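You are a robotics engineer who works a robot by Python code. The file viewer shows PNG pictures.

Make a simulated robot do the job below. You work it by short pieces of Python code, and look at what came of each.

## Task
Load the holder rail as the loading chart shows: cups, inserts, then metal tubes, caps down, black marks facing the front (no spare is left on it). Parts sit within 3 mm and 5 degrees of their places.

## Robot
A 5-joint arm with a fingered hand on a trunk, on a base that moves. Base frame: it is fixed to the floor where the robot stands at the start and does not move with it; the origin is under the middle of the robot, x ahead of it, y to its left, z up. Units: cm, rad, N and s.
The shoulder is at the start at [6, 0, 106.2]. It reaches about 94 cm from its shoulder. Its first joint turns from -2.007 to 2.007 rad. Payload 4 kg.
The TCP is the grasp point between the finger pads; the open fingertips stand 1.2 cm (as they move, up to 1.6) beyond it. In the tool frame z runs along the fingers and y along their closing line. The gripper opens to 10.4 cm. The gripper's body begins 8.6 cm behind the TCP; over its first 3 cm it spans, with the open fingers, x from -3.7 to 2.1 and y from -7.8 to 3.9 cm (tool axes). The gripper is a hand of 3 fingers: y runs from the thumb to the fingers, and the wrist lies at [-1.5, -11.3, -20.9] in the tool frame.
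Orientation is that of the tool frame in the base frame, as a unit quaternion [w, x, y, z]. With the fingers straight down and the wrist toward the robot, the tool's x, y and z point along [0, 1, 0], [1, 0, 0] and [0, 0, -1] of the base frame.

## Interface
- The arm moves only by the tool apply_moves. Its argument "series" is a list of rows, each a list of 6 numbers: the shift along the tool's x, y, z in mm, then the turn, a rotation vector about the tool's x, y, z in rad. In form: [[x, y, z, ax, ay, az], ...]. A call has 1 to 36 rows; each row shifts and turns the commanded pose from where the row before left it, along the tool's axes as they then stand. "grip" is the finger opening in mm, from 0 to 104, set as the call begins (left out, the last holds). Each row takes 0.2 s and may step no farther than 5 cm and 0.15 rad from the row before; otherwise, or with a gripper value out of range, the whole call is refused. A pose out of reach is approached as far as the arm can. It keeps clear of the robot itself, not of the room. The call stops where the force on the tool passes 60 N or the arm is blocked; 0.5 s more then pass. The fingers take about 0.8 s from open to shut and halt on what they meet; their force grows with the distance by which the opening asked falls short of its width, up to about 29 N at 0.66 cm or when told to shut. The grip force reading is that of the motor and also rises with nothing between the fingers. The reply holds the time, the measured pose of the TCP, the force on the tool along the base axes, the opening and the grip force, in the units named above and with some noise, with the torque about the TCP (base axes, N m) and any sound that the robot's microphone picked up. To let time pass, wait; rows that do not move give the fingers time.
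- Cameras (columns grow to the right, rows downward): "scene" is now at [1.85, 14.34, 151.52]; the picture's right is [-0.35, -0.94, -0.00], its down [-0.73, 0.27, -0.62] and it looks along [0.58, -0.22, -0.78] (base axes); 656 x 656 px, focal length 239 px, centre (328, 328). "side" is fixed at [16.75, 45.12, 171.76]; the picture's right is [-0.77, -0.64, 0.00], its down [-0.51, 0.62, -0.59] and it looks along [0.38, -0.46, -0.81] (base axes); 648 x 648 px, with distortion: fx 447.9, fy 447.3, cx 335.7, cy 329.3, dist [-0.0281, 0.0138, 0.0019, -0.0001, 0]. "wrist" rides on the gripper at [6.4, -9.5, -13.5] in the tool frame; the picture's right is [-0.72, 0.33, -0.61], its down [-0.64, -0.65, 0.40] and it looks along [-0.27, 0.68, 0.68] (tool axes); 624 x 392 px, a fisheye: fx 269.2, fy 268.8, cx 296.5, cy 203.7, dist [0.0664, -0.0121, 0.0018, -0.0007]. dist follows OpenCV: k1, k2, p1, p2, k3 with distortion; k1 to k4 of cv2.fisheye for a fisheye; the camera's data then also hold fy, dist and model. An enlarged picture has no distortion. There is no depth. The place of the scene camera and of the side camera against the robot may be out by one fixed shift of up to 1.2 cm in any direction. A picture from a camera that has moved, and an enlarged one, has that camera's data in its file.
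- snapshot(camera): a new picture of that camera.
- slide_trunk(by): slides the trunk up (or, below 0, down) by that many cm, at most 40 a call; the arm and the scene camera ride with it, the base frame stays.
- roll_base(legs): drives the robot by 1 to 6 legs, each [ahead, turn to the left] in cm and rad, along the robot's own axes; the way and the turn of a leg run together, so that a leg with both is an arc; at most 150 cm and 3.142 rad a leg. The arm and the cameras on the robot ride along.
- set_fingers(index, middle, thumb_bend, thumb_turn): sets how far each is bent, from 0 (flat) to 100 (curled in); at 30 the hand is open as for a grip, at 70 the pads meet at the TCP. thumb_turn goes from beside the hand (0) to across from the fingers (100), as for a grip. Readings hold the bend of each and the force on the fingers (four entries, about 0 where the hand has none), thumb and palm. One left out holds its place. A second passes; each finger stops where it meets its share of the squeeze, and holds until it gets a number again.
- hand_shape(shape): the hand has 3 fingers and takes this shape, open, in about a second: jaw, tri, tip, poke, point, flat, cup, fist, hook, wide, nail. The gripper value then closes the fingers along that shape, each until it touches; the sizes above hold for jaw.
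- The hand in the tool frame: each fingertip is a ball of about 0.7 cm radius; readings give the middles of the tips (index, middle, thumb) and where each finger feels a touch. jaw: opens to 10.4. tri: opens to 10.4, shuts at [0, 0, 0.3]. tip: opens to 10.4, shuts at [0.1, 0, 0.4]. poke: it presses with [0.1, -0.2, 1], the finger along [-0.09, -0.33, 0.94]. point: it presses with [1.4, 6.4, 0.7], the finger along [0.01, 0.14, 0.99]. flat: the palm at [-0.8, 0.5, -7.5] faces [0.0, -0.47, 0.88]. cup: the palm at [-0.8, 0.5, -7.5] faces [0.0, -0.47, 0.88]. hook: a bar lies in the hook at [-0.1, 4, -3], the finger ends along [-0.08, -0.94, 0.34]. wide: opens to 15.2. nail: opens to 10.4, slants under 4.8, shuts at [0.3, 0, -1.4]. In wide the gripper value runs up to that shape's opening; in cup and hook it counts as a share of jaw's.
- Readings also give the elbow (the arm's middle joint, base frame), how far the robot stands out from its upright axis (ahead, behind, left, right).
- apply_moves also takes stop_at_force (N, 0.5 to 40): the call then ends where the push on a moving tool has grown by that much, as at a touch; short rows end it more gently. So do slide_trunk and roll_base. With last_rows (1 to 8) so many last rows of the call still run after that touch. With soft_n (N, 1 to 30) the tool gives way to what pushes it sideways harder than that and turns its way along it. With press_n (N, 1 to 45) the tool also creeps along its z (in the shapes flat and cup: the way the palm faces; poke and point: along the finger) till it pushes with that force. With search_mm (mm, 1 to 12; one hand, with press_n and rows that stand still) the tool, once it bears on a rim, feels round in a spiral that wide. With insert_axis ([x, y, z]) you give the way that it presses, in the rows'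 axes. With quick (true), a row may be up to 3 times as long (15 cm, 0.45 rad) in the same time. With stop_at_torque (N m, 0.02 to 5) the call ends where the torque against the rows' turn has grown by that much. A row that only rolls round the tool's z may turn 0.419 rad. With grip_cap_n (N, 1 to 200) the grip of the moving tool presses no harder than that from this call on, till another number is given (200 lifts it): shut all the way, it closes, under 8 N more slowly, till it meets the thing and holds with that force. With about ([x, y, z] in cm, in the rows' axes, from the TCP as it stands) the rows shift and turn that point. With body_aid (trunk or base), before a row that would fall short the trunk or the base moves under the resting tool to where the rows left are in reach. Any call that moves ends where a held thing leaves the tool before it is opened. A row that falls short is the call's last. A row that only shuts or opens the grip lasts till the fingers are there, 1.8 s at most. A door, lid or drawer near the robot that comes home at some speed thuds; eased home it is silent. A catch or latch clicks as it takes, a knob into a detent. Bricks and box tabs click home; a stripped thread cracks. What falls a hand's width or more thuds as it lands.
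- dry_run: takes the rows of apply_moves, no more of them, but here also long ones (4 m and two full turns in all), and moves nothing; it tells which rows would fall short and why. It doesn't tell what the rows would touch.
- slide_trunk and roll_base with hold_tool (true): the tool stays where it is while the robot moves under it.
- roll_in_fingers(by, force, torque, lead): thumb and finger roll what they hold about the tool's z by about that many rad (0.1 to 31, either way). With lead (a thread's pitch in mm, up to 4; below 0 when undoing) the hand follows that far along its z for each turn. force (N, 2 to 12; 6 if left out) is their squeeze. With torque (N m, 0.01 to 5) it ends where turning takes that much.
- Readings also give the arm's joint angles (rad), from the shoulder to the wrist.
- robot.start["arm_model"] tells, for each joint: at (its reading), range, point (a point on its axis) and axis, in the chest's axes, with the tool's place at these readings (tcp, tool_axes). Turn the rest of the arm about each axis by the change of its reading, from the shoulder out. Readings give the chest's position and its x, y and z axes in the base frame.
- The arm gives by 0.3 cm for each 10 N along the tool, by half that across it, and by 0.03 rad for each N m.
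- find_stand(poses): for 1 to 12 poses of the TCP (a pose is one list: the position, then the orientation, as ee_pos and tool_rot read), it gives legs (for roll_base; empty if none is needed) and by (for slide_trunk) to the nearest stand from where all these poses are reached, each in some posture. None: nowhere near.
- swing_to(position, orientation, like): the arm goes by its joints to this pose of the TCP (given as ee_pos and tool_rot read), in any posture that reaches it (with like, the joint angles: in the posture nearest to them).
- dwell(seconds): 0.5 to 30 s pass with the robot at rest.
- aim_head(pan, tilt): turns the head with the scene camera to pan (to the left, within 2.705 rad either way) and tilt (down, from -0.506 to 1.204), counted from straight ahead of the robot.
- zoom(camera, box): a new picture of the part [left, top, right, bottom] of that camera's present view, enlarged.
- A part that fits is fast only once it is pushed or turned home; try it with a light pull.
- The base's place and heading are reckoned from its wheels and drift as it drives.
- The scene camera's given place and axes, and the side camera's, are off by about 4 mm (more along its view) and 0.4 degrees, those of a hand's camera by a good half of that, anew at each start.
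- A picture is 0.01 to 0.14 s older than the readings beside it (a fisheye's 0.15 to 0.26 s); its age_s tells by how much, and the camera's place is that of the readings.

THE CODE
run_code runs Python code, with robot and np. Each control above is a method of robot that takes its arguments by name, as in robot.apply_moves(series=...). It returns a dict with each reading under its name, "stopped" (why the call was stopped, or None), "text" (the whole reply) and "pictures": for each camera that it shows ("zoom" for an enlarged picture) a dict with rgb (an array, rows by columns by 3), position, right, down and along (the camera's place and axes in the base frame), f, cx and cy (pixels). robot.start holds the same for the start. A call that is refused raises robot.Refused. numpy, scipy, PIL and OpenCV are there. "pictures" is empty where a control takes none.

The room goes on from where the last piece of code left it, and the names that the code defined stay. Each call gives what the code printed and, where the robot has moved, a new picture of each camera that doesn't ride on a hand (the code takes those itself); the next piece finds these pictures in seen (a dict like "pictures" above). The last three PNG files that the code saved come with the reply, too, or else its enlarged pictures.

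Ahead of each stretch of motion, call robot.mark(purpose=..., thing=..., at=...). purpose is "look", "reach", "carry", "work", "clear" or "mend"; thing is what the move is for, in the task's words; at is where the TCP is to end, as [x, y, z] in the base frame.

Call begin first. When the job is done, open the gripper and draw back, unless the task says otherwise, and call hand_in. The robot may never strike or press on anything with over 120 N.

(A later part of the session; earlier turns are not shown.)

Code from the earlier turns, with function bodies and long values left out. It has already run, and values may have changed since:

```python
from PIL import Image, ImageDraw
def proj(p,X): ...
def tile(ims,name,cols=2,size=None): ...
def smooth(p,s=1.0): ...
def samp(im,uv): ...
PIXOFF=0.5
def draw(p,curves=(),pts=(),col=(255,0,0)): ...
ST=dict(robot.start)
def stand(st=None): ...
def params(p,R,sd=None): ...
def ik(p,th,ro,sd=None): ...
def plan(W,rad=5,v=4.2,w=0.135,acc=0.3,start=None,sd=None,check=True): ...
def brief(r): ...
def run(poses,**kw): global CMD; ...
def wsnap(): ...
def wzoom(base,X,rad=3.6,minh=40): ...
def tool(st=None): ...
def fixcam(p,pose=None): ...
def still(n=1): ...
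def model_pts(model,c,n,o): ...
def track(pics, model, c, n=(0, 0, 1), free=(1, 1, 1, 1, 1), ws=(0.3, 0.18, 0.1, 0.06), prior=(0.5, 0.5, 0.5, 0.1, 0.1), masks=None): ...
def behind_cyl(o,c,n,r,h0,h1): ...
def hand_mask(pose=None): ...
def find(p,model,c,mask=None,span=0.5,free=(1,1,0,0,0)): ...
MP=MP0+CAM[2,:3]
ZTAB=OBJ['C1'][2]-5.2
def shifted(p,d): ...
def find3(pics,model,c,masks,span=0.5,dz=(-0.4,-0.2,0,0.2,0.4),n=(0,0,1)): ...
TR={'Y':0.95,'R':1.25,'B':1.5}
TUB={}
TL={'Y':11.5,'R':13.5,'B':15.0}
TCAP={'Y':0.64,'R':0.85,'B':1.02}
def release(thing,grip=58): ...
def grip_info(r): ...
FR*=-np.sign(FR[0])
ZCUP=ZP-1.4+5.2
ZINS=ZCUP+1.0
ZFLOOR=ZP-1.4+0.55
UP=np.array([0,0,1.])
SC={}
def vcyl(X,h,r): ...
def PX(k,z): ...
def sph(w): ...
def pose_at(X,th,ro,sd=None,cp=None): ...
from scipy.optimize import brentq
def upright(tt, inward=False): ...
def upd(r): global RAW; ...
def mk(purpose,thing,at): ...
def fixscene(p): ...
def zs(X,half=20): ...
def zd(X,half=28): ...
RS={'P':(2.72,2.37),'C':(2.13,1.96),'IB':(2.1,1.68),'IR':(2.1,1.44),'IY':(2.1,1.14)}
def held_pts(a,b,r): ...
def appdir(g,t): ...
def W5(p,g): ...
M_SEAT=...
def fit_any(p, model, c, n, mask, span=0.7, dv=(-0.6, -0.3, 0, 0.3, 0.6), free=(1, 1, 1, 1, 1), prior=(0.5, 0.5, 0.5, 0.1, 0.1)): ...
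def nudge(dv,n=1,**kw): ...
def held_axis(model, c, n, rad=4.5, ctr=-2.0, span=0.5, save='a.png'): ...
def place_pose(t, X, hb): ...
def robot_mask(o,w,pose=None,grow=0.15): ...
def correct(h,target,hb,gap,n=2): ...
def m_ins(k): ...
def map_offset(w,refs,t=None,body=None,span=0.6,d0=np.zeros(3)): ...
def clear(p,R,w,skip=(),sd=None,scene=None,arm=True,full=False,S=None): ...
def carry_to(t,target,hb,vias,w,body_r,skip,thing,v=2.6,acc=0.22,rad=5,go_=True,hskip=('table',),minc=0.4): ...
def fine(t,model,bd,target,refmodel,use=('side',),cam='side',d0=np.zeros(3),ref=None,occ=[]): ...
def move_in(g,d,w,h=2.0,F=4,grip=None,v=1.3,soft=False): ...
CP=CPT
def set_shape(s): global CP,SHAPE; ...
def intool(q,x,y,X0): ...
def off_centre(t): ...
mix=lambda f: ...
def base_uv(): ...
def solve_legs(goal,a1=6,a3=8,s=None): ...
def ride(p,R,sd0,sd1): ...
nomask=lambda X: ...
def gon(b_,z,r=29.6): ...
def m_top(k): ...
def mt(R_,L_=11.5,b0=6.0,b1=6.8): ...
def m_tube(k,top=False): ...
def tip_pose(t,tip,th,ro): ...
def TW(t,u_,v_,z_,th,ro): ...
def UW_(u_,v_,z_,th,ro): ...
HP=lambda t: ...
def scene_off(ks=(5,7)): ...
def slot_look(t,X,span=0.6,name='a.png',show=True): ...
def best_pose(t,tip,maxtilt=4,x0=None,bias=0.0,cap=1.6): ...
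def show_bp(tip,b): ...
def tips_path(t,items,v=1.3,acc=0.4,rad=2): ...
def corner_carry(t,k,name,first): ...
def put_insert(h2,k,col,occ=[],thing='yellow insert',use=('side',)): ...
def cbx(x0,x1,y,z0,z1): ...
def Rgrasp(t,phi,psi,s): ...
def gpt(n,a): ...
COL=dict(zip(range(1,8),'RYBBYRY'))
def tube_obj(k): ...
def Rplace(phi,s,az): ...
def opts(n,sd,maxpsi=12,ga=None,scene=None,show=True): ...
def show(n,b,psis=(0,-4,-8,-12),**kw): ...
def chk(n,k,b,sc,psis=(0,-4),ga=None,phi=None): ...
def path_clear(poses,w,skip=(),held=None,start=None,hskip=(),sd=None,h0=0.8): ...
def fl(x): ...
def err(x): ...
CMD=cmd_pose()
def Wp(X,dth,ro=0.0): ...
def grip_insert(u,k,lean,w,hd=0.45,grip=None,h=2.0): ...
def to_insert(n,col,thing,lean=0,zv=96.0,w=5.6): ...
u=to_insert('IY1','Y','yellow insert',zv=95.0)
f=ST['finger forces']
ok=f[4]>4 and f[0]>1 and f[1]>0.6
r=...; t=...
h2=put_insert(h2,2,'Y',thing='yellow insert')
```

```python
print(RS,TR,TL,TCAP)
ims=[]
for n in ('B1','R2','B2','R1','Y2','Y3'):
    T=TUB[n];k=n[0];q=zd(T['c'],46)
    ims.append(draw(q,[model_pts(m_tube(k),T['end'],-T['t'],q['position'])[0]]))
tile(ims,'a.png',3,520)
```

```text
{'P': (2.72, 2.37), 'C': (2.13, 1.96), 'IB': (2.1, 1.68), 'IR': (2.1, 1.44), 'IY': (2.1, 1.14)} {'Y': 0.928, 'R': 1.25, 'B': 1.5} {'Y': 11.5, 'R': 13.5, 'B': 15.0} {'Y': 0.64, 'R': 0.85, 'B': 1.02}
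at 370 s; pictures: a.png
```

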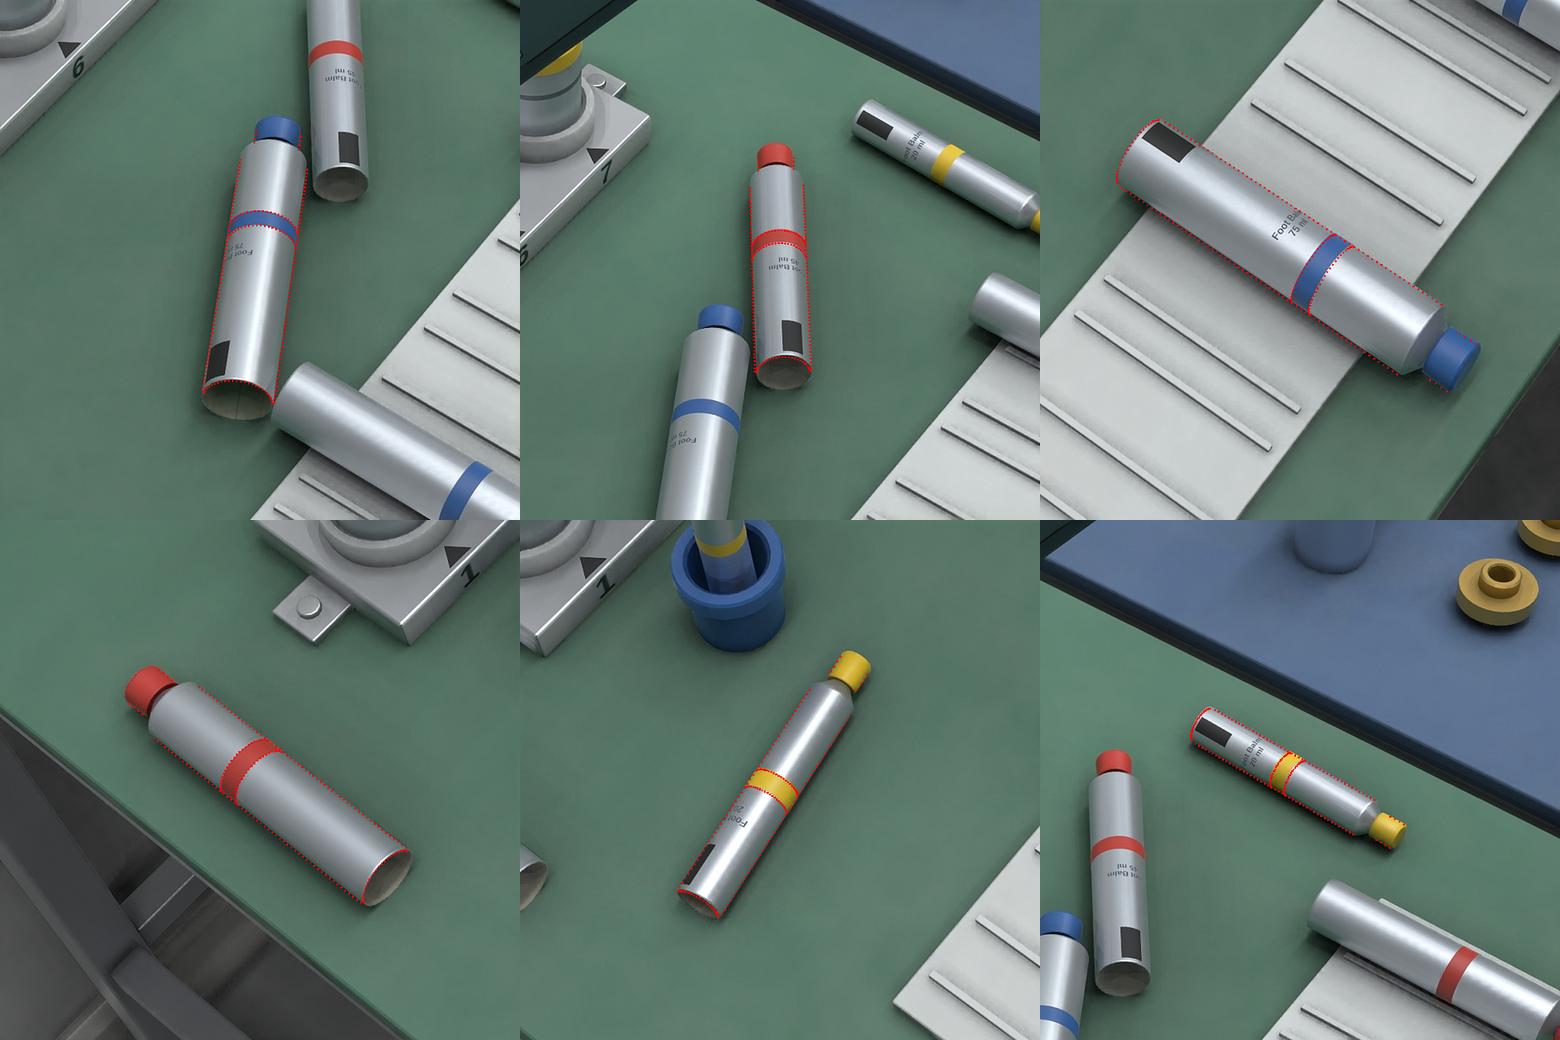

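```python
def wmask(w,pose=None,grow=0.05):
    # what the hand hides from its own camera
    P0,R=pose or tool();o=P0+R@MP;S=sph(w);S=S[(np.linalg.norm(S[:,:3]-MP,axis=1)>S[:,3]+2.5)&(S[:,0]<3.2)];C=P0+S[:,:3]@R.T;r=S[:,3]+grow
    def f(P):
        V=P-o;L=np.linalg.norm(V,axis=1);V=V/L[:,None];s=V@(C-o).T
        return ((((C-o)**2).sum(1)[None]-s**2<r**2)&(s<L[:,None]-0.3)&(s>0)).any(1)
    return f
def tmodel(k):
    R_,L_=TR[k],TL[k]
    return [('sil',R_,-L_+2.2,-0.2),('circ',R_,0,'far',0),('circ',R_-0.04,0,'near',0),('circ',R_,-L_+6.0,'near',0),('circ',R_,-L_+6.8,'near',0),('sil',TCAP[k]-0.015,-L_+0.25,-L_+1.0)]
set_shape('tip')
w0=fixcam(wsnap());sc0=fixscene(robot.snapshot(camera='scene')['pictures']['scene']);sd_=zd(PX(3,92),20)
def vis(p,R,w,c,n,model,names=('wrist','side','scene')):
    o=[]
    for cam in names:
        if cam=='wrist':
            q=fixcam(w0,(p,R));P=model_pts(model,c,np.array(n,float),q['position'])[0];uv=proj(q,P);ok=~wmask(w,(p,R))(P)&(uv[:,0]>0)&(uv[:,0]<624)&(uv[:,1]>0)&(uv[:,1]<392)
        else:
            pos=(sd_ if cam=='side' else sc0)['position'];P=model_pts(model,c,np.array(n,float),pos)[0];ok=~robot_mask(pos,w,(p,R))(P)
        o.append('%s %.0f%%'%(cam,100*ok.mean()))
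    return ' '.join(o)
for n,k,ga,psi in(('B1',3,8.5,0),('B2',4,8.2,-4),('R2',6,7.6,0),('R1',1,7.6,0)):
    col=n[0];w=2*TR[col];o=[x for x in opts(n,stand(),show=False,ga=ga,scene=SC) if x['s']==-1 and x['psi']==psi][0]
    print(n,'phi %.0f'%o['phi'],o['c'],'grasp view',vis(o['p'],o['R'],w+1.3,TUB[n]['end'],-TUB[n]['t'],tmodel(col)))
    th,ro=upright(o['R'].T@TUB[n]['t']);p,R=pose_at(PX(k,ZINS+1+ga),th,ro);top=PX(k,ZINS+1+TL[col])
    print('  tube',vis(p,R,w,top,UP,tmodel(col)),'| low part',vis(p,R,w,top,UP,[('sil',TR[col],-TL[col]+2.2,-TL[col]+5),tmodel(col)[-1]]))
    for j in range(max(1,k-2),min(8,k+2)): print('  insert',j,vis(p,R,w,PX(j,ZINS),UP,m_ins(COL[j])[:4]))
set_shape('jaw')
```

```text
B1 phi 7 (0.76, 'table', (0.1, 2.9, 0.4)) grasp view wrist 54% side 67% scene 37%
  tube wrist 55% side 84% scene 67% | low part wrist 28% side 86% scene 36%
  insert 1 wrist 76% side 100% scene 100%
  insert 2 wrist 100% side 100% scene 100%
  insert 3 wrist 89% side 100% scene 94%
  insert 4 wrist 0% side 60% scene 0%
B2 phi 45 (0.46, 'mat', (0.1, 2.9, 0.4)) grasp view wrist 55% side 58% scene 64%
  tube wrist 52% side 84% scene 48% | low part wrist 0% side 100% scene 86%
  insert 2 wrist 100% side 100% scene 100%
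  insert 3 wrist 100% side 100% scene 100%
  insert 4 wrist 55% side 100% scene 100%
  insert 5 wrist 49% side 100% scene 19%
R2 phi 25 (0.5, 'table', (0.1, 2.6, 0.4)) grasp view wrist 55% side 54% scene 36%
  tube wrist 55% side 78% scene 61% | low part wrist 19% side 89% scene 36%
  insert 4 wrist 56% side 100% scene 100%
  insert 5 wrist 100% side 100% scene 100%
  insert 6 wrist 68% side 100% scene 100%
  insert 7 wrist 11% side 91% scene 0%
R1 phi 47 (0.49, 'table', (0.1, 2.6, 0.4)) grasp view wrist 58% side 49% scene 18%
  tube wrist 53% side 79% scene 33% | low part wrist 0% side 86% scene 83%
  insert 1 wrist 57% side 100% scene 100%
  insert 2 wrist 91% side 100% scene 72%
at 370 s; pictures: 1061_zoom.png
```

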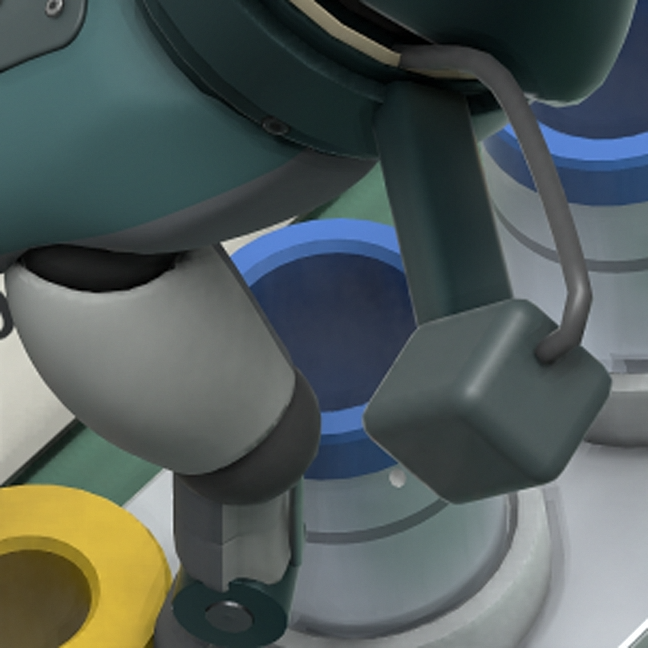

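```python
def tgrasp(X,t,psi,s=-1,near=20):
    t=np.array([t[0],t[1],0.]);sd=stand();out=[]
    f=lambda phi:params(X-Rgrasp(t,phi,psi,s)@CP,Rgrasp(t,phi,psi,s),sd)[2]
    g=np.arange(-60,71,5.0);v=[f(x) for x in g]
    for i in range(len(g)-1):
        if v[i]*v[i+1]<0:
            phi=brentq(f,g[i],g[i+1]);R=Rgrasp(t,phi,psi,s);p=X-R@CP;th,ro,_=params(p,R,sd)
            out.append(dict(phi=phi,p=p,R=R,th=th,ro=ro,q=ik(p,th,ro,sd),d=appdir(dict(R=R),t)))
    return min(out,key=lambda o:abs(o['phi']-near))
SC['cup2']=vcyl(PX(2,ZINS),6.2,2.2)
r=release('yellow insert',56)
set_shape('tip');g=tgrasp(gpt('B1',8.5),TUB['B1']['t'],0,near=7);set_shape('jaw')
print(g['phi'],np.degrees([g['th'],g['ro']]))
p0=CMD[0];th,ro,_=params(*CMD);mk('reach','blue tube',g['p'])
poses=plan([[*p0[:2],96.3,th,ro],W5(g['p']+[3,5,10],g),W5(g['p']+4.2*g['d'],g)],v=4.0,rad=3.5)
c=path_clear(poses,5.6)
set_shape('tip');c2=clear(*poses[-1],10.4);print(c2);set_shape('jaw')
if c>0.2 and c2[0]>0.8:
    r=run(poses);r=upd(robot.hand_shape(shape='tip'));set_shape('tip');brief(r);grip_info(r)
```

```text
t 371.4 stop None p [74.22, 16.23, 91.8] F [-0.7, 0.2, 0.6] T [0.02, 0.0, -0.01] w 5.67 gf 0.1
7.413864876741979 [142.36 -12.2 ]
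12 rows; clearance [('cup2', (0.32, (0.0, -3.5, 0.3), '1/36')), ('cup1', (2.53, (0.6, 3.5, 0.4), '1/36')), ('cup3', (3.09, (0.0, -3.5, 0.3), '1/36')), ('B1', (3.2, (0.6, 3.5, 0.4), '36/36')), ('P2', (4.22, (0.0, -3.5, 0.3), '1/36')), ('table', (4.9, (0.6, 3.5, 0.4), '36/36'))]
(4.61, 'mat', (0.0, -5.9, 0.3))
t 374.2 stop None p [58.78, -6.86, 90.3] F [0.6, 1.0, -0.5] T [-0.01, -0.05, 0.01] w 5.66 gf 0.1
t 375.1 stop None p [58.82, -6.86, 90.31] F [0.4, 0.8, -1.4] T [-0.01, -0.01, 0.0] w 9.06 gf 0.0
[[0.01, 5.83, 0.17], [-0.92, -0.3, -4.44], [0.04, -5.91, 0.11]] [0.0, 0.1, 0.1, 0.0, 0.0, 0.1] None
at 375 s; pictures: scene, side
```

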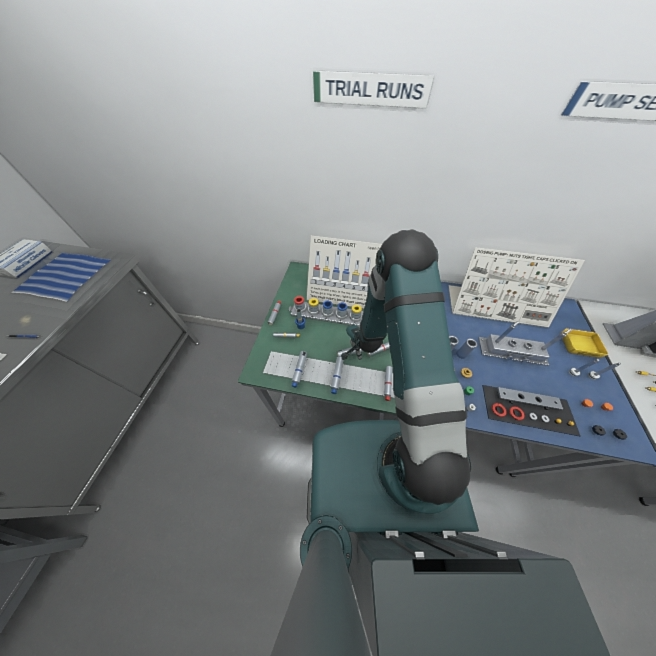

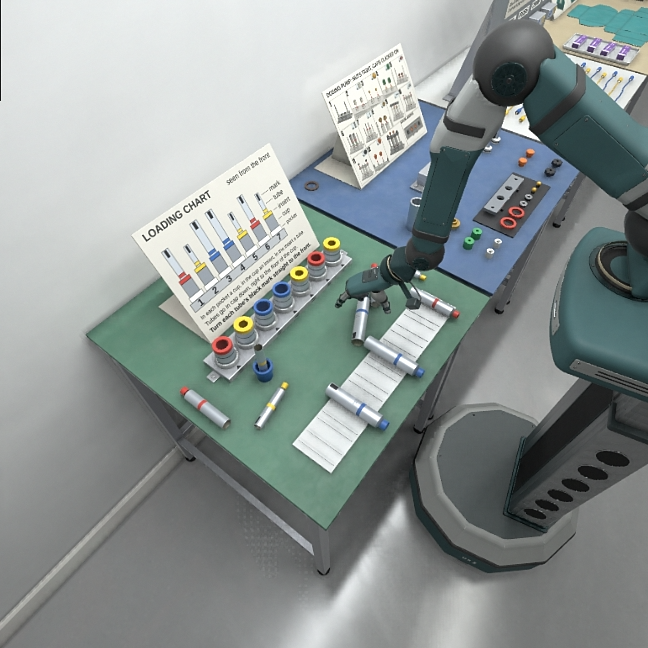

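```python
def ow():
    tp=np.array(ST['fingertips']);return float(max(0.5,tp[0,1]-tp[2,1]-1.45))
def both(*ms): return lambda Q:np.any([m(Q) for m in ms],0)
def see_tube(col,c,n,span=0.6,w=None,R_=None,prior=(0.5,0.5,0.5,0.03,0.03),ctr=None,dv=(-0.4,0,0.4)):
    w=w or fixcam(wsnap());L=TL[col];p=fixcam(wzoom(w,np.array(c)-(ctr or 0.42*L)*np.array(n),0.52*L))
    old=TR[col]
    if R_: TR[col]=R_
    m=tmodel(col);TR[col]=old
    u=fit_any(p,m,c,n,both(hand_mask(),wmask(ow())),span=span,dv=dv,prior=prior);u['w']=w
    P,R=tool();u.update(ct=R.T@(u['c']-P),nt=R.T@u['n']);return u
T=TUB['B1'];w=fixcam(wsnap());ims=[]
for R_ in (1.5,1.47,1.44):
    u=see_tube('B',T['end'],-T['t'],w=w,R_=R_);print(R_,u['c']-T['end'],u['n'].round(3),u['good'],u['tot'],'z-r',u['c'][2]-7*u['n'][2]-R_-ZTAB);ims+=u['ims']
d,im2=map_offset(w,[(PX(j,ZINS),m_ins(COL[j])[:4],[]) for j in (2,3,4,5)]);print(d)
tile(ims+im2[:3],'a.png',3,520)
```

```text
1.5 [ 0.34  0.09 -0.17] [-0.51  0.86 -0.01] 197 234 z-r -0.08864450125399514
1.47 [ 0.27  0.08 -0.02] [-0.51  0.86 -0.  ] 195 234 z-r 0.02197899009203752
1.44 [ 0.37  0.18 -0.15] [-0.48  0.88 -0.04] 178 234 z-r 0.19726336839235614
  ref [70.43 11.54 91.94] [ 0.42 -0.   -0.16] 170 170
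  ref [70.76  4.97 91.94] [ 0.27  0.06 -0.11] 168 170
  ref [71.09 -1.6  91.94] [ 0.38  0.01 -0.08] 169 170
  ref [71.42 -8.17 91.94] [ 0.66 -0.44 -0.01] 14 170
[ 0.36  0.02 -0.12]
at 385 s; pictures: a.png
```

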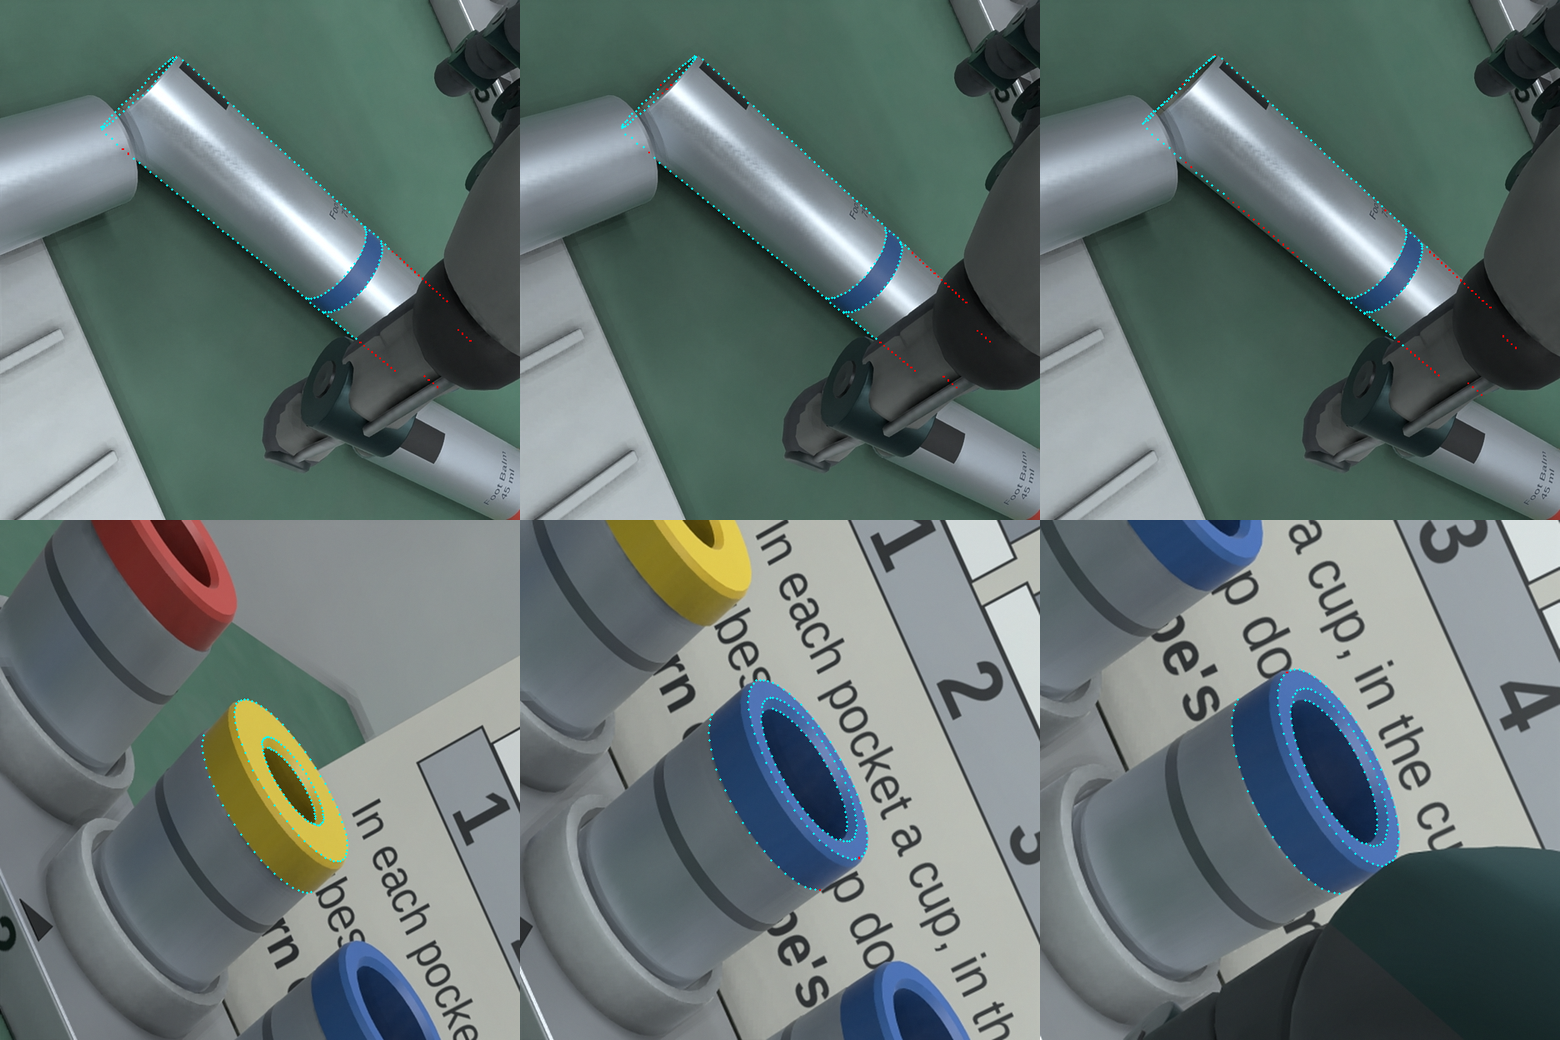

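```python
def flat(n): n=np.array([n[0],n[1],0.]);return n/np.linalg.norm(n)
def grip_tube(u,col,ga,psi,near,cap=8,extra=1.3,up=0.05,h=2.0,F=4):
    L=TL[col];n=flat(u['n']);X=u['c']-u['n']*(L-ga);g=tgrasp(X+[0,0,up],-n,psi,near=near);w=2*TR[col]+extra
    print('phi %.0f th %.0f ro %.0f'%(g['phi'],np.degrees(g['th']),np.degrees(g['ro'])),np.degrees(g['q']).round())
    r=move_in(g,g['d'],w,h=h,grip=10*w,F=F,soft=True)
    v=see_tube(col,u['c'],u['n'],span=0.45,dv=(-0.25,0,0.25));P,R=tool()
    e=v['c']-v['n']*(L-ga)+[0,0,up]-(P+R@CP);e-=v['n']*(e@v['n']);print('to go (tool)',R.T@e,v['good'],v['tot']);Image.fromarray(v['ims'][0]).save('b.png')
    return v,e,r
def pinch(v,e,col,cap=8,tol=0.13):
    if np.linalg.norm(e)>tol: r=nudge(0.8*e,1,grip=0,grip_cap_n=cap)
    else: r=run(still(1),grip=0,grip_cap_n=cap)
    f=r['finger forces']
    if min(f[0],f[4])<0.25*cap: r=upd(robot.dwell(seconds=0.6));brief(r)
    grip_info(r)
    t=see_tube(col,v['c'],v['n'],span=0.4,dv=(-0.2,0,0.2));Image.fromarray(t['ims'][0]).save('a.png');show_held(t,col);return t
def show_held(t,col):
    tp=np.array(ST['fingertips']);m=(tp[0]+tp[2])/2;a=t['ct']+t['nt']*((m-t['ct'])@t['nt']);dn=np.cross([0,1,0],t['nt']);dn*=np.sign(dn[2]);dn/=np.linalg.norm(dn)
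    print('held: dir',t['nt'].round(3),'phi %.1f'%np.degrees(np.arcsin(-t['nt'][2])),'from cap %.2f'%(TL[col]-(t['ct']-m)@t['nt']),'axis beyond tips %.2f, y %.2f'%((a-m)@dn,(a-m)[1]),t['good'],t['tot'])
u=see_tube('B',T['end'],-T['t'],w=w)
v,e,r=grip_tube(u,'B',8.5,0,7)
if not r['stopped'] and np.linalg.norm(e)<0.5: t=pinch(v,e,'B')
```

```text
phi 7 th 142 ro -12 [ -7.  59.   0. 121.   0. -37. -12.]
5 rows; clearance [('B1', (0.31, (0.0, -2.9, 0.3), '5/5')), ('table', (0.73, (0.1, 2.9, 0.4), '5/5')), ('mat', (3.25, (0.0, -3.6, -1.4), '5/5')), ('B3', (3.75, (0.0, -3.6, -1.4), '5/5')), ('R2', (5.5, (0.0, -2.9, 0.3), '1/5'))]
t 391.2 stop None p [59.05, -6.5, 85.76] F [-0.1, 0.5, -0.3] T [-0.01, 0.0, -0.03] w 4.18 gf 0.1
to go (tool) [0.02 0.01 0.18] 118 234
t 391.9 stop None p [59.17, -6.53, 85.79] F [-0.5, 0.4, 0.6] T [-0.01, 0.0, 0.01] w 2.7 gf 0.1
t 392.5 stop None p [59.17, -6.53, 85.8] F [0.1, -0.2, -0.5] T [0.01, 0.02, -0.01] w 2.3 gf 8.0
[[-0.03, 1.83, 0.43], [-0.91, -0.43, -5.02], [-0.04, -2.07, 0.31]] [6.9, 0.1, 0.0, 0.1, 7.1, 0.0] [[0.0, 1.34, 0.34], None, [0.01, -1.56, 0.23]]
held: dir [ 0.99  0.01 -0.13] phi 7.3 from cap 8.38 axis beyond tips -0.11, y 0.18 111 234
at 392 s; pictures: scene, side, b.png, a.png
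```

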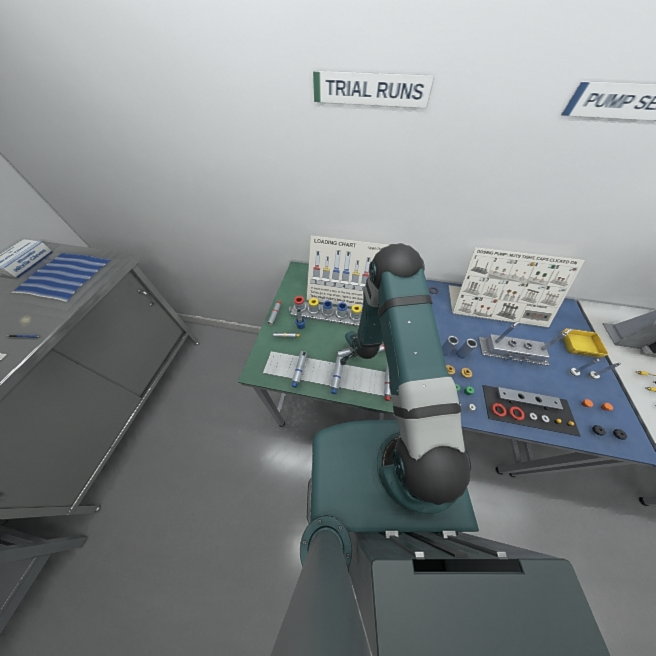

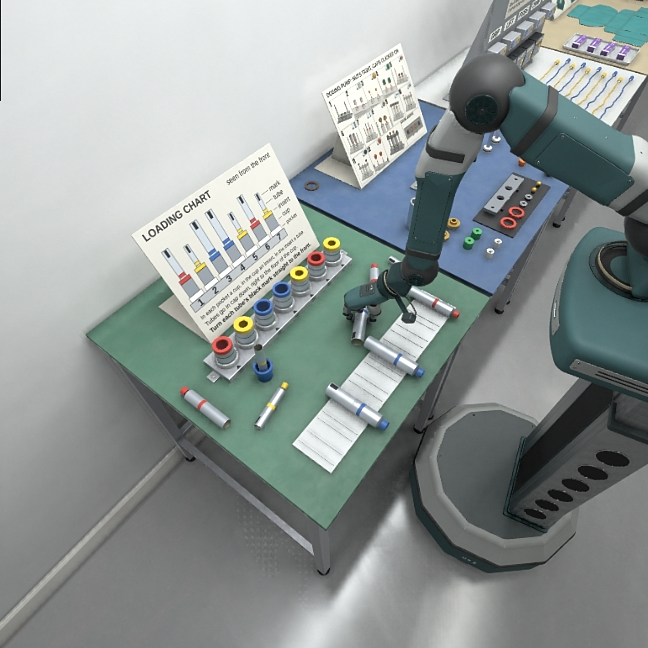

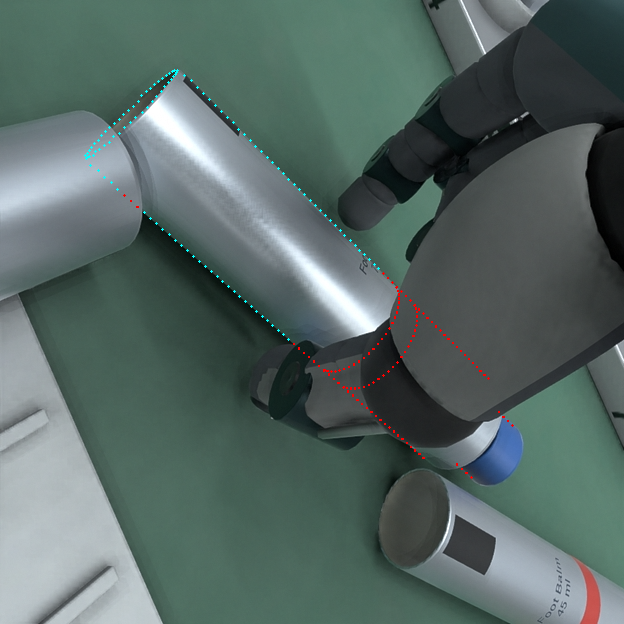

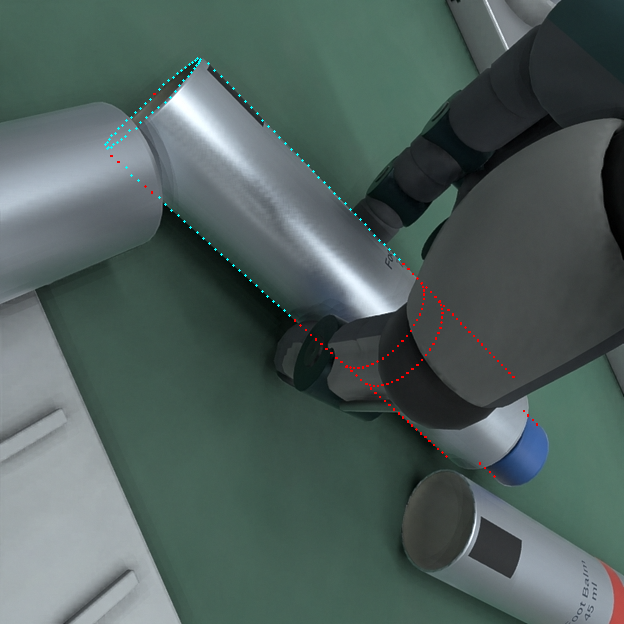

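```python
def unwrap(p,c,n,col,h0=-2.6,h1=0.0,mask=None,lim=85):
    o=np.array(p['position']);n=np.array(n,float);d=o-c;e1=d-n*(d@n);e1/=np.linalg.norm(e1);e2=np.cross(n,e1)
    A=np.radians(np.arange(-lim,lim+0.01,0.25));H=np.linspace(h1,h0,53)
    P=c+H[:,None,None]*n+TR[col]*(np.cos(A)[None,:,None]*e1+np.sin(A)[None,:,None]*e2)
    uv=proj(p,P.reshape(-1,3));im=samp(smooth(p,0.7),uv-PIXOFF).reshape(len(H),len(A),3)
    m=np.zeros(im.shape[:2],bool) if mask is None else np.kron(mask(P[::4,::8].reshape(-1,3)).reshape(P[::4,::8].shape[:2]),np.ones((4,8),bool))[:len(H),:len(A)]
    return im,m,A,H,e1,e2
def mark_edges(p,c,n,col,mask=None,show=None):
    im,m,A,H,e1,e2=unwrap(p,c,n,col,mask=mask);g=im.mean(2);k=(H<-0.5)&(H>-1.7)
    G_=np.where(m[k],np.nan,g[k]);okc=(~m[k]).mean(0)>0.25
    with np.errstate(all='ignore'): pr=np.nanmedian(np.where(okc[None],G_,0),0)
    pr=np.where(okc,pr,np.nan)
    if show is not None: v=im.copy();v[m]=v[m]*0.5+[100,0,0];show.append(np.kron(v,np.ones((3,1,1))).clip(0,255).astype(np.uint8))
    return np.degrees(A),pr,e1,e2
sh_=[];P,R=tool();q=zd(t['c']-[0.36,0.02,-0.12]-1.1*t['n'],14)
A,pr,e1,e2=mark_edges(q,t['c']-[0.36,0.02,-0.12],t['n'],'B',show=sh_)
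print(np.c_[A[::16],pr[::16]].T.round())
Image.fromarray(np.vstack(sh_)).save('c.png')
def tube_path(t,col,k,d0,gap=1.0,vias=None,v=3.0):
    L=TL[col];gp=place_pose(t,PX(k,ZINS+gap)+d0,-L);p0=CMD[0];th,ro,_=params(*CMD)
    f=lambda a,X:[*X,th+a*(gp['th']-th),ro+a*(gp['ro']-ro)]
    dd=gp['p']-p0;dh=np.r_[dd[:2],0];un=dh/np.linalg.norm(dh)
    W=vias or [f(0,p0+[0,0,2.5]),f(0.3,p0+0.1*dh+[0,0,0.6*dd[2]]),f(0.85,gp['p']-5*un+[0,0,1.2])]
    return plan(W+[W5(gp['p'],gp)],rad=4,v=v,acc=0.25),gp
poses,gp=tube_path(t,'B',3,np.array([0.36,0.05,-0.12]))
c=path_clear(poses,3.0,('B1',),held=held_pts(t['ct'],t['ct']-15*t['nt'],1.5),hskip=('table',))
print(np.degrees([gp['th'],gp['ro']]),min(np.min((p+held_pts(t['ct'],t['ct']-15*t['nt'],1.5)@R.T)[:,2]) for p,R in poses[2:])-ZTAB)
```

```text
[[-85. -81. -77. -73. -69. -65. -61. -57. -53. -49. -45. -41. -37. -33. -29. -25. -21. -17. -13.  -9.  -5.  -1.   3.   7.  11.  15.  19.  23.  27.  31.  35.  39.  43.
   47.  51.  55.  59.  63.  67.  71.  75.  79.  83.]
 [ 42.  41.  52.  87. 111. 113. 118. 122. 124. 126. 129. 127. 125. 126. 134. 154. 182. 189. 164. 143. 131. 136. 141. 143. 138. 137. 135. 135. 137.  43.  43.  42.  42.
   41.  41.  41.  41.  42.  44.  44.  62.  89.  97.]]
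18 rows; clearance [('held-R2', (0.74, '2/32')), ('held-B3', (0.88, '2/32')), ('held-cup3', (0.88, '32/32')), ('table', (1.09, (0.1, 2.2, 0.4), '1/32')), ('held-cup4', (1.79, '29/32')), ('held-cup2', (2.99, '32/32'))]
[95.56 85.29] 3.133513280953977
at 392 s; pictures: c.png
```

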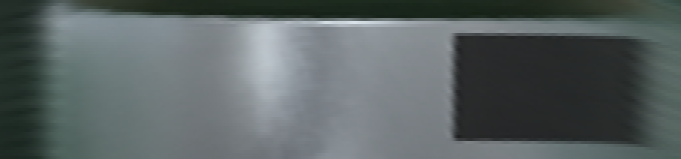

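```python
MW=46.0
def mark_dir(p,c,n,col,mask=None,show=None,say=''):
    A,pr,e1,e2=mark_edges(p,c,n,col,mask,show);ok=np.isfinite(pr)
    if ok.sum()<20: return None
    cen=ok&(np.abs(A)<68)
    if cen.sum()<10: return None
    hi=np.nanpercentile(pr[cen],75);lo=np.nanmin(pr[cen])
    if lo>0.62*hi: print(say,'no mark in view',round(lo),round(hi));return None
    dark=ok&(pr<lo+0.3*(hi-lo));i0=np.where(cen)[0][np.nanargmin(np.convolve(np.where(ok,pr,255),np.ones(13)/13,'same')[cen])]
    a=b=i0
    while a>0 and dark[a-1]: a-=1
    while b<len(A)-1 and dark[b+1]: b+=1
    def edge(i,s):
        if not(14<i<len(A)-15) or not ok[i-14:i+15].all() or abs(A[i])>66: return None
        seg=pr[i-14:i+15][::s];l=seg[:5].mean();h=seg[-4:].mean()
        if h<1.35*l: return None
        j=np.where(seg>(l+h)/2)[0][0];x=j-1+((l+h)/2-seg[j-1])/(seg[j]-seg[j-1]);return A[i]+s*(x-14)*0.25
    ea,eb=edge(a,-1),edge(b,1)
    if ea is None and eb is None: print(say,'dark but no edge',A[a],A[b]);return None
    if ea is not None and eb is not None:
        wa,wb=np.cos(np.radians([ea,eb]))**2;m=((ea+MW/2)*wa+(eb-MW/2)*wb)/(wa+wb)
    else: m=ea+MW/2 if eb is None else eb-MW/2
    v=np.cos(np.radians(m))*e1+np.sin(np.radians(m))*e2
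    print(say,'edges',None if ea is None else round(ea,1),None if eb is None else round(eb,1),'width',None if None in(ea,eb) else round(eb-ea,1),'off front %.1f'%offront(v));return v
def offront(v): return np.degrees(np.arctan2(np.cross(FR,v)[2],FR@v))
mv=mark_dir(q,t['c']-[0.36,0.02,-0.12],t['n'],'B');MKT=R.T@mv;print('at the pocket the mark will be off front by',offront(gp['R']@MKT))
mk('carry','blue tube',gp['p']);r=run(poses);grip_info(r);SC.pop('B1',None)
```

```text
edges 28.3 None width None off front -152.4
at the pocket the mark will be off front by 107.86113071000828
t 396.6 stop None p [75.13, 9.58, 101.52] F [-0.1, 0.6, 0.3] T [0.0, -0.01, 0.01] w 2.3 gf 8.1
[[-0.03, 1.83, 0.43], [-0.92, -0.26, -5.77], [-0.04, -2.07, 0.31]] [8.1, 0.0, 0.0, 0.1, 8.2, 0.0] [[-0.05, 1.26, 0.45], None, [0.05, -1.54, 0.3]]
at 397 s; pictures: scene, side
```

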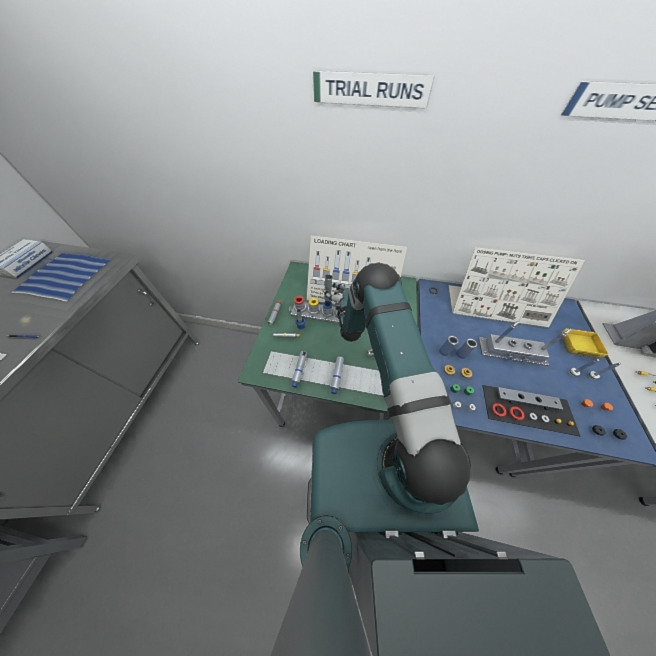

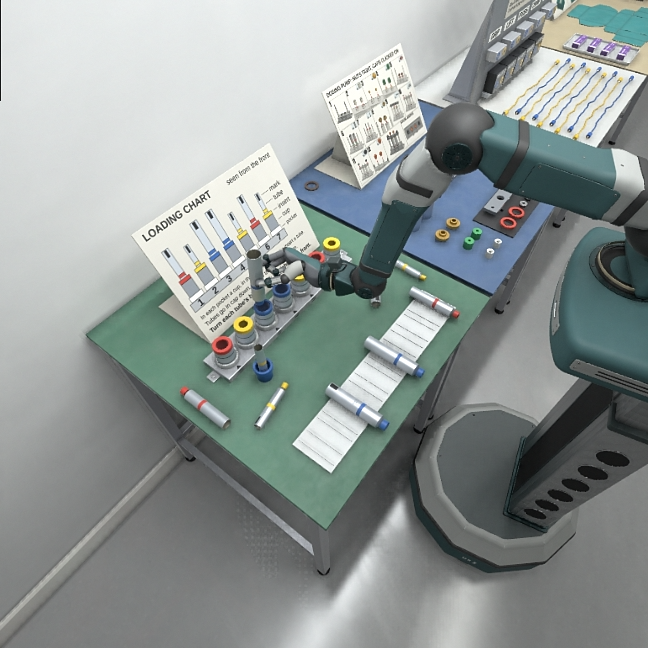

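```python
PLACED={}
def tube_masks(o,d=np.zeros(3),skip=None):
    ms=[behind_cyl(o,PX(j,ZFLOOR+TL[COL[j]])+d,UP,TR[COL[j]]+0.12,-TL[COL[j]],0.1) for j in PLACED if j!=skip]
    if 'Y1' in SC: ms.append(behind_cyl(o,TUB['Y1']['end']+d,UP,1.1,-11.5,0.1))
    return ms
def tube_align(t,col,k,d0=np.array([0.3,0.05,-0.1]),refs=None,span=0.45):
    L=TL[col];w=fixcam(wsnap());P,R=tool();cc=P+R@t['ct'];nn=R@t['nt']
    u=see_tube(col,cc,nn,span=span,w=w,dv=(-0.25,0,0.25),prior=(0.3,0.3,0.3,0.05,0.05),ctr=0.4*L);ims=list(u['ims'])
    hm=both(hand_mask(),wmask(ow()),behind_cyl(w['position'],u['c'],u['n'],TR[col]+0.1,-L-0.1,0.1));ds=[];ws=[]
    for j in refs or [j for j in (k-2,k-1,k) if j>=1]+([2] if k==1 else []):
        X=PX(j,ZINS);m=m_ins(COL[j])[:4];ms=both(hm,*tube_masks(w['position'],d0))
        if j in PLACED: m=[m[0],m[3]]
        pts=model_pts(m,X+d0,UP,w['position'])[0]
        if (~ms(pts)).mean()<0.3: continue
        q=fixcam(wzoom(w,X+d0-[0,0,0.6],3.4));v=find3([q],m,X+d0,[ms],0.6,dz=(-0.3,0,0.3));print('  ref',j,v['c']-X,v['good'],v['tot'])
        if v['good']>35: ds.append(v['c']-X);ws.append(v['good']**2*(1.5 if j==k else 1))
        if j==k or len(ims)==1: ims=ims[:1]+v['ims']
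    ds=np.array(ds);ws=np.array(ws,float);m_=ds[ws.argmax()];ws[np.linalg.norm(ds-m_,axis=1)>0.3]=0;d=(ds*ws[:,None]).sum(0)/ws.sum()
    tg=PX(k,ZINS);c=u['c']-d;n=u['n'];e1=tg-(c-L*n);print('hand camera: d',d,'axis',n.round(3),u['good'],'err',e1)
    pics=[shifted(fixcam(wzoom(w,u['c']-0.4*L*n,0.52*L)),d)];hw=both(hand_mask(),wmask(ow()));masks=[lambda X:hw(X+d)]
    for cam,half in(('side',38),('scene',20)):
        q=(zd if cam=='side' else zs)(c-n*(L*0.6),half*L/15);rm=both(robot_mask(q['position'],ow(),(P-d,R)),*tube_masks(q['position']))
        v=find(q,m_ins(COL[k])[:4],tg,both(rm,behind_cyl(q['position'],c,n,TR[col]+0.1,-L-0.1,0.1)),span=0.3)
        off=v['c']-tg if v['good']>40 else np.zeros(3);print('  ',cam,'insert seen off',v['c']-tg,v['good'])
        pics.append(shifted(q,off));masks.append(rm)
    h=track(pics,tmodel(col),c,n,masks=masks,ws=(0.25,0.15,0.09,0.05))
    h2=track(pics[1:],tmodel(col),h['c'],h['n'],masks=masks[1:],ws=(0.09,0.05))
    err=tg-(h['c']-L*h['n']);print('all: axis',h['n'].round(3),h['good'],h['tot'],'err',err,'| fixed only: axis',h2['n'].round(3),'err',tg-(h2['c']-L*h2['n']))
    tile(ims[:2]+h['ims'][1:],'a.png',2,620)
    h.update(ct=R.T@(h['c']+d-P),nt=R.T@h['n'],d=d,err=err,err1=e1,err2=tg-(h2['c']-L*h2['n']),w=w);show_held(h,col);return h
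h=tube_align(t,'B',3)
```

```text
ref 1 [ 0.21  0.08 -0.23] 124 170
  ref 2 [ 0.34 -0.14 -0.18] 165 170
  ref 3 [ 0.21 -0.08 -0.07] 91 170
hand camera: d [ 0.28 -0.07 -0.17] axis [-0.02 -0.04  1.  ] 111 err [-0.41 -0.39 -1.11]
   side insert seen off [ 0.01 -0.04  0.  ] 107
   scene insert seen off [ 0.33 -0.1   0.  ] 104
all: axis [-0.03 -0.05  1.  ] 383 702 err [-0.5  -0.36 -1.12] | fixed only: axis [-0.03 -0.05  1.  ] err [-0.51 -0.35 -1.09]
held: dir [ 0.98  0.   -0.18] phi 10.5 from cap 8.37 axis beyond tips -0.23, y 0.26 383 702
at 397 s; pictures: a.png
```

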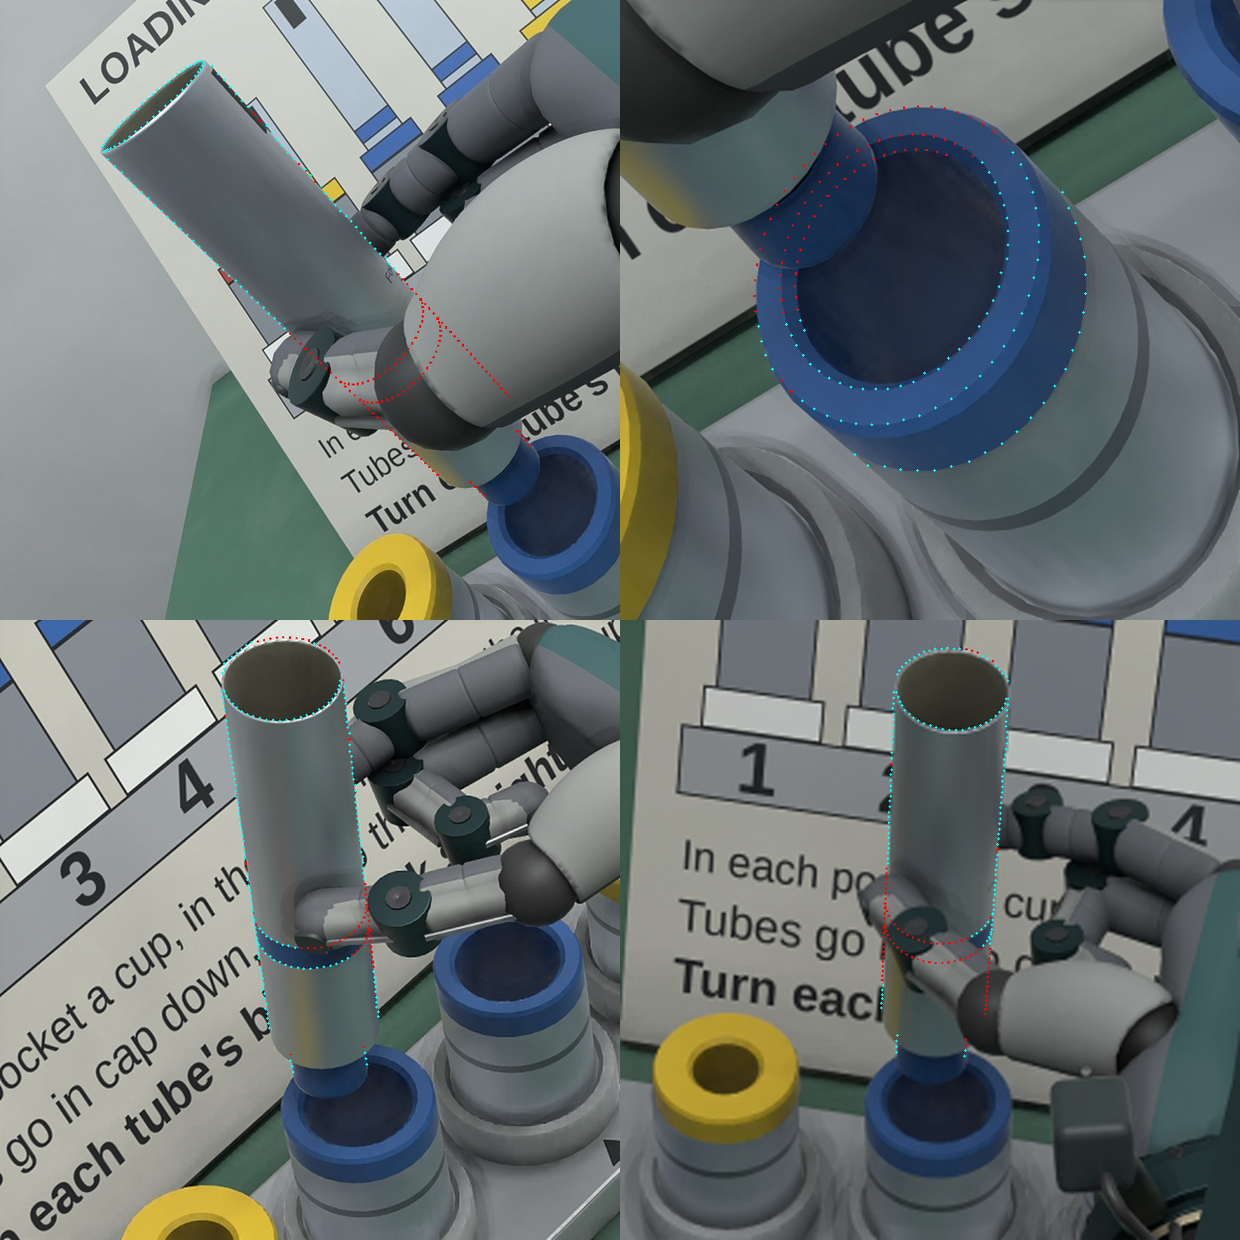

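```python
r=correct(h,PX(3,ZINS),-15,-0.3,n=3)
h=tube_align(h,'B',3,d0=h['d'])
```

```text
t 397.5 stop None p [74.93, 9.53, 100.06] F [0.3, 0.0, 0.2] T [-0.02, 0.0, -0.01] w 2.19 gf 7.9
  ref 1 [ 0.13  0.1  -0.54] 162 170
  ref 2 [ 0.32 -0.08 -0.53] 155 170
  ref 3 [ 0.3   0.03 -0.58] 51 170
hand camera: d [ 0.23  0.02 -0.54] axis [0.02 0.01 1.  ] 112 err [ 0.06  0.09 -0.01]
   side insert seen off [-0.01 -0.03  0.  ] 97
   scene insert seen off [ 0.31 -0.09  0.  ] 76
all: axis [0. 0. 1.] 341 702 err [ 0.01  0.07 -0.03] | fixed only: axis [-0.01  0.01  1.  ] err [-0.04  0.1  -0.06]
held: dir [ 0.98 -0.   -0.18] phi 10.5 from cap 8.36 axis beyond tips -0.17, y 0.21 341 702
at 397 s; pictures: scene, side, a.png
```

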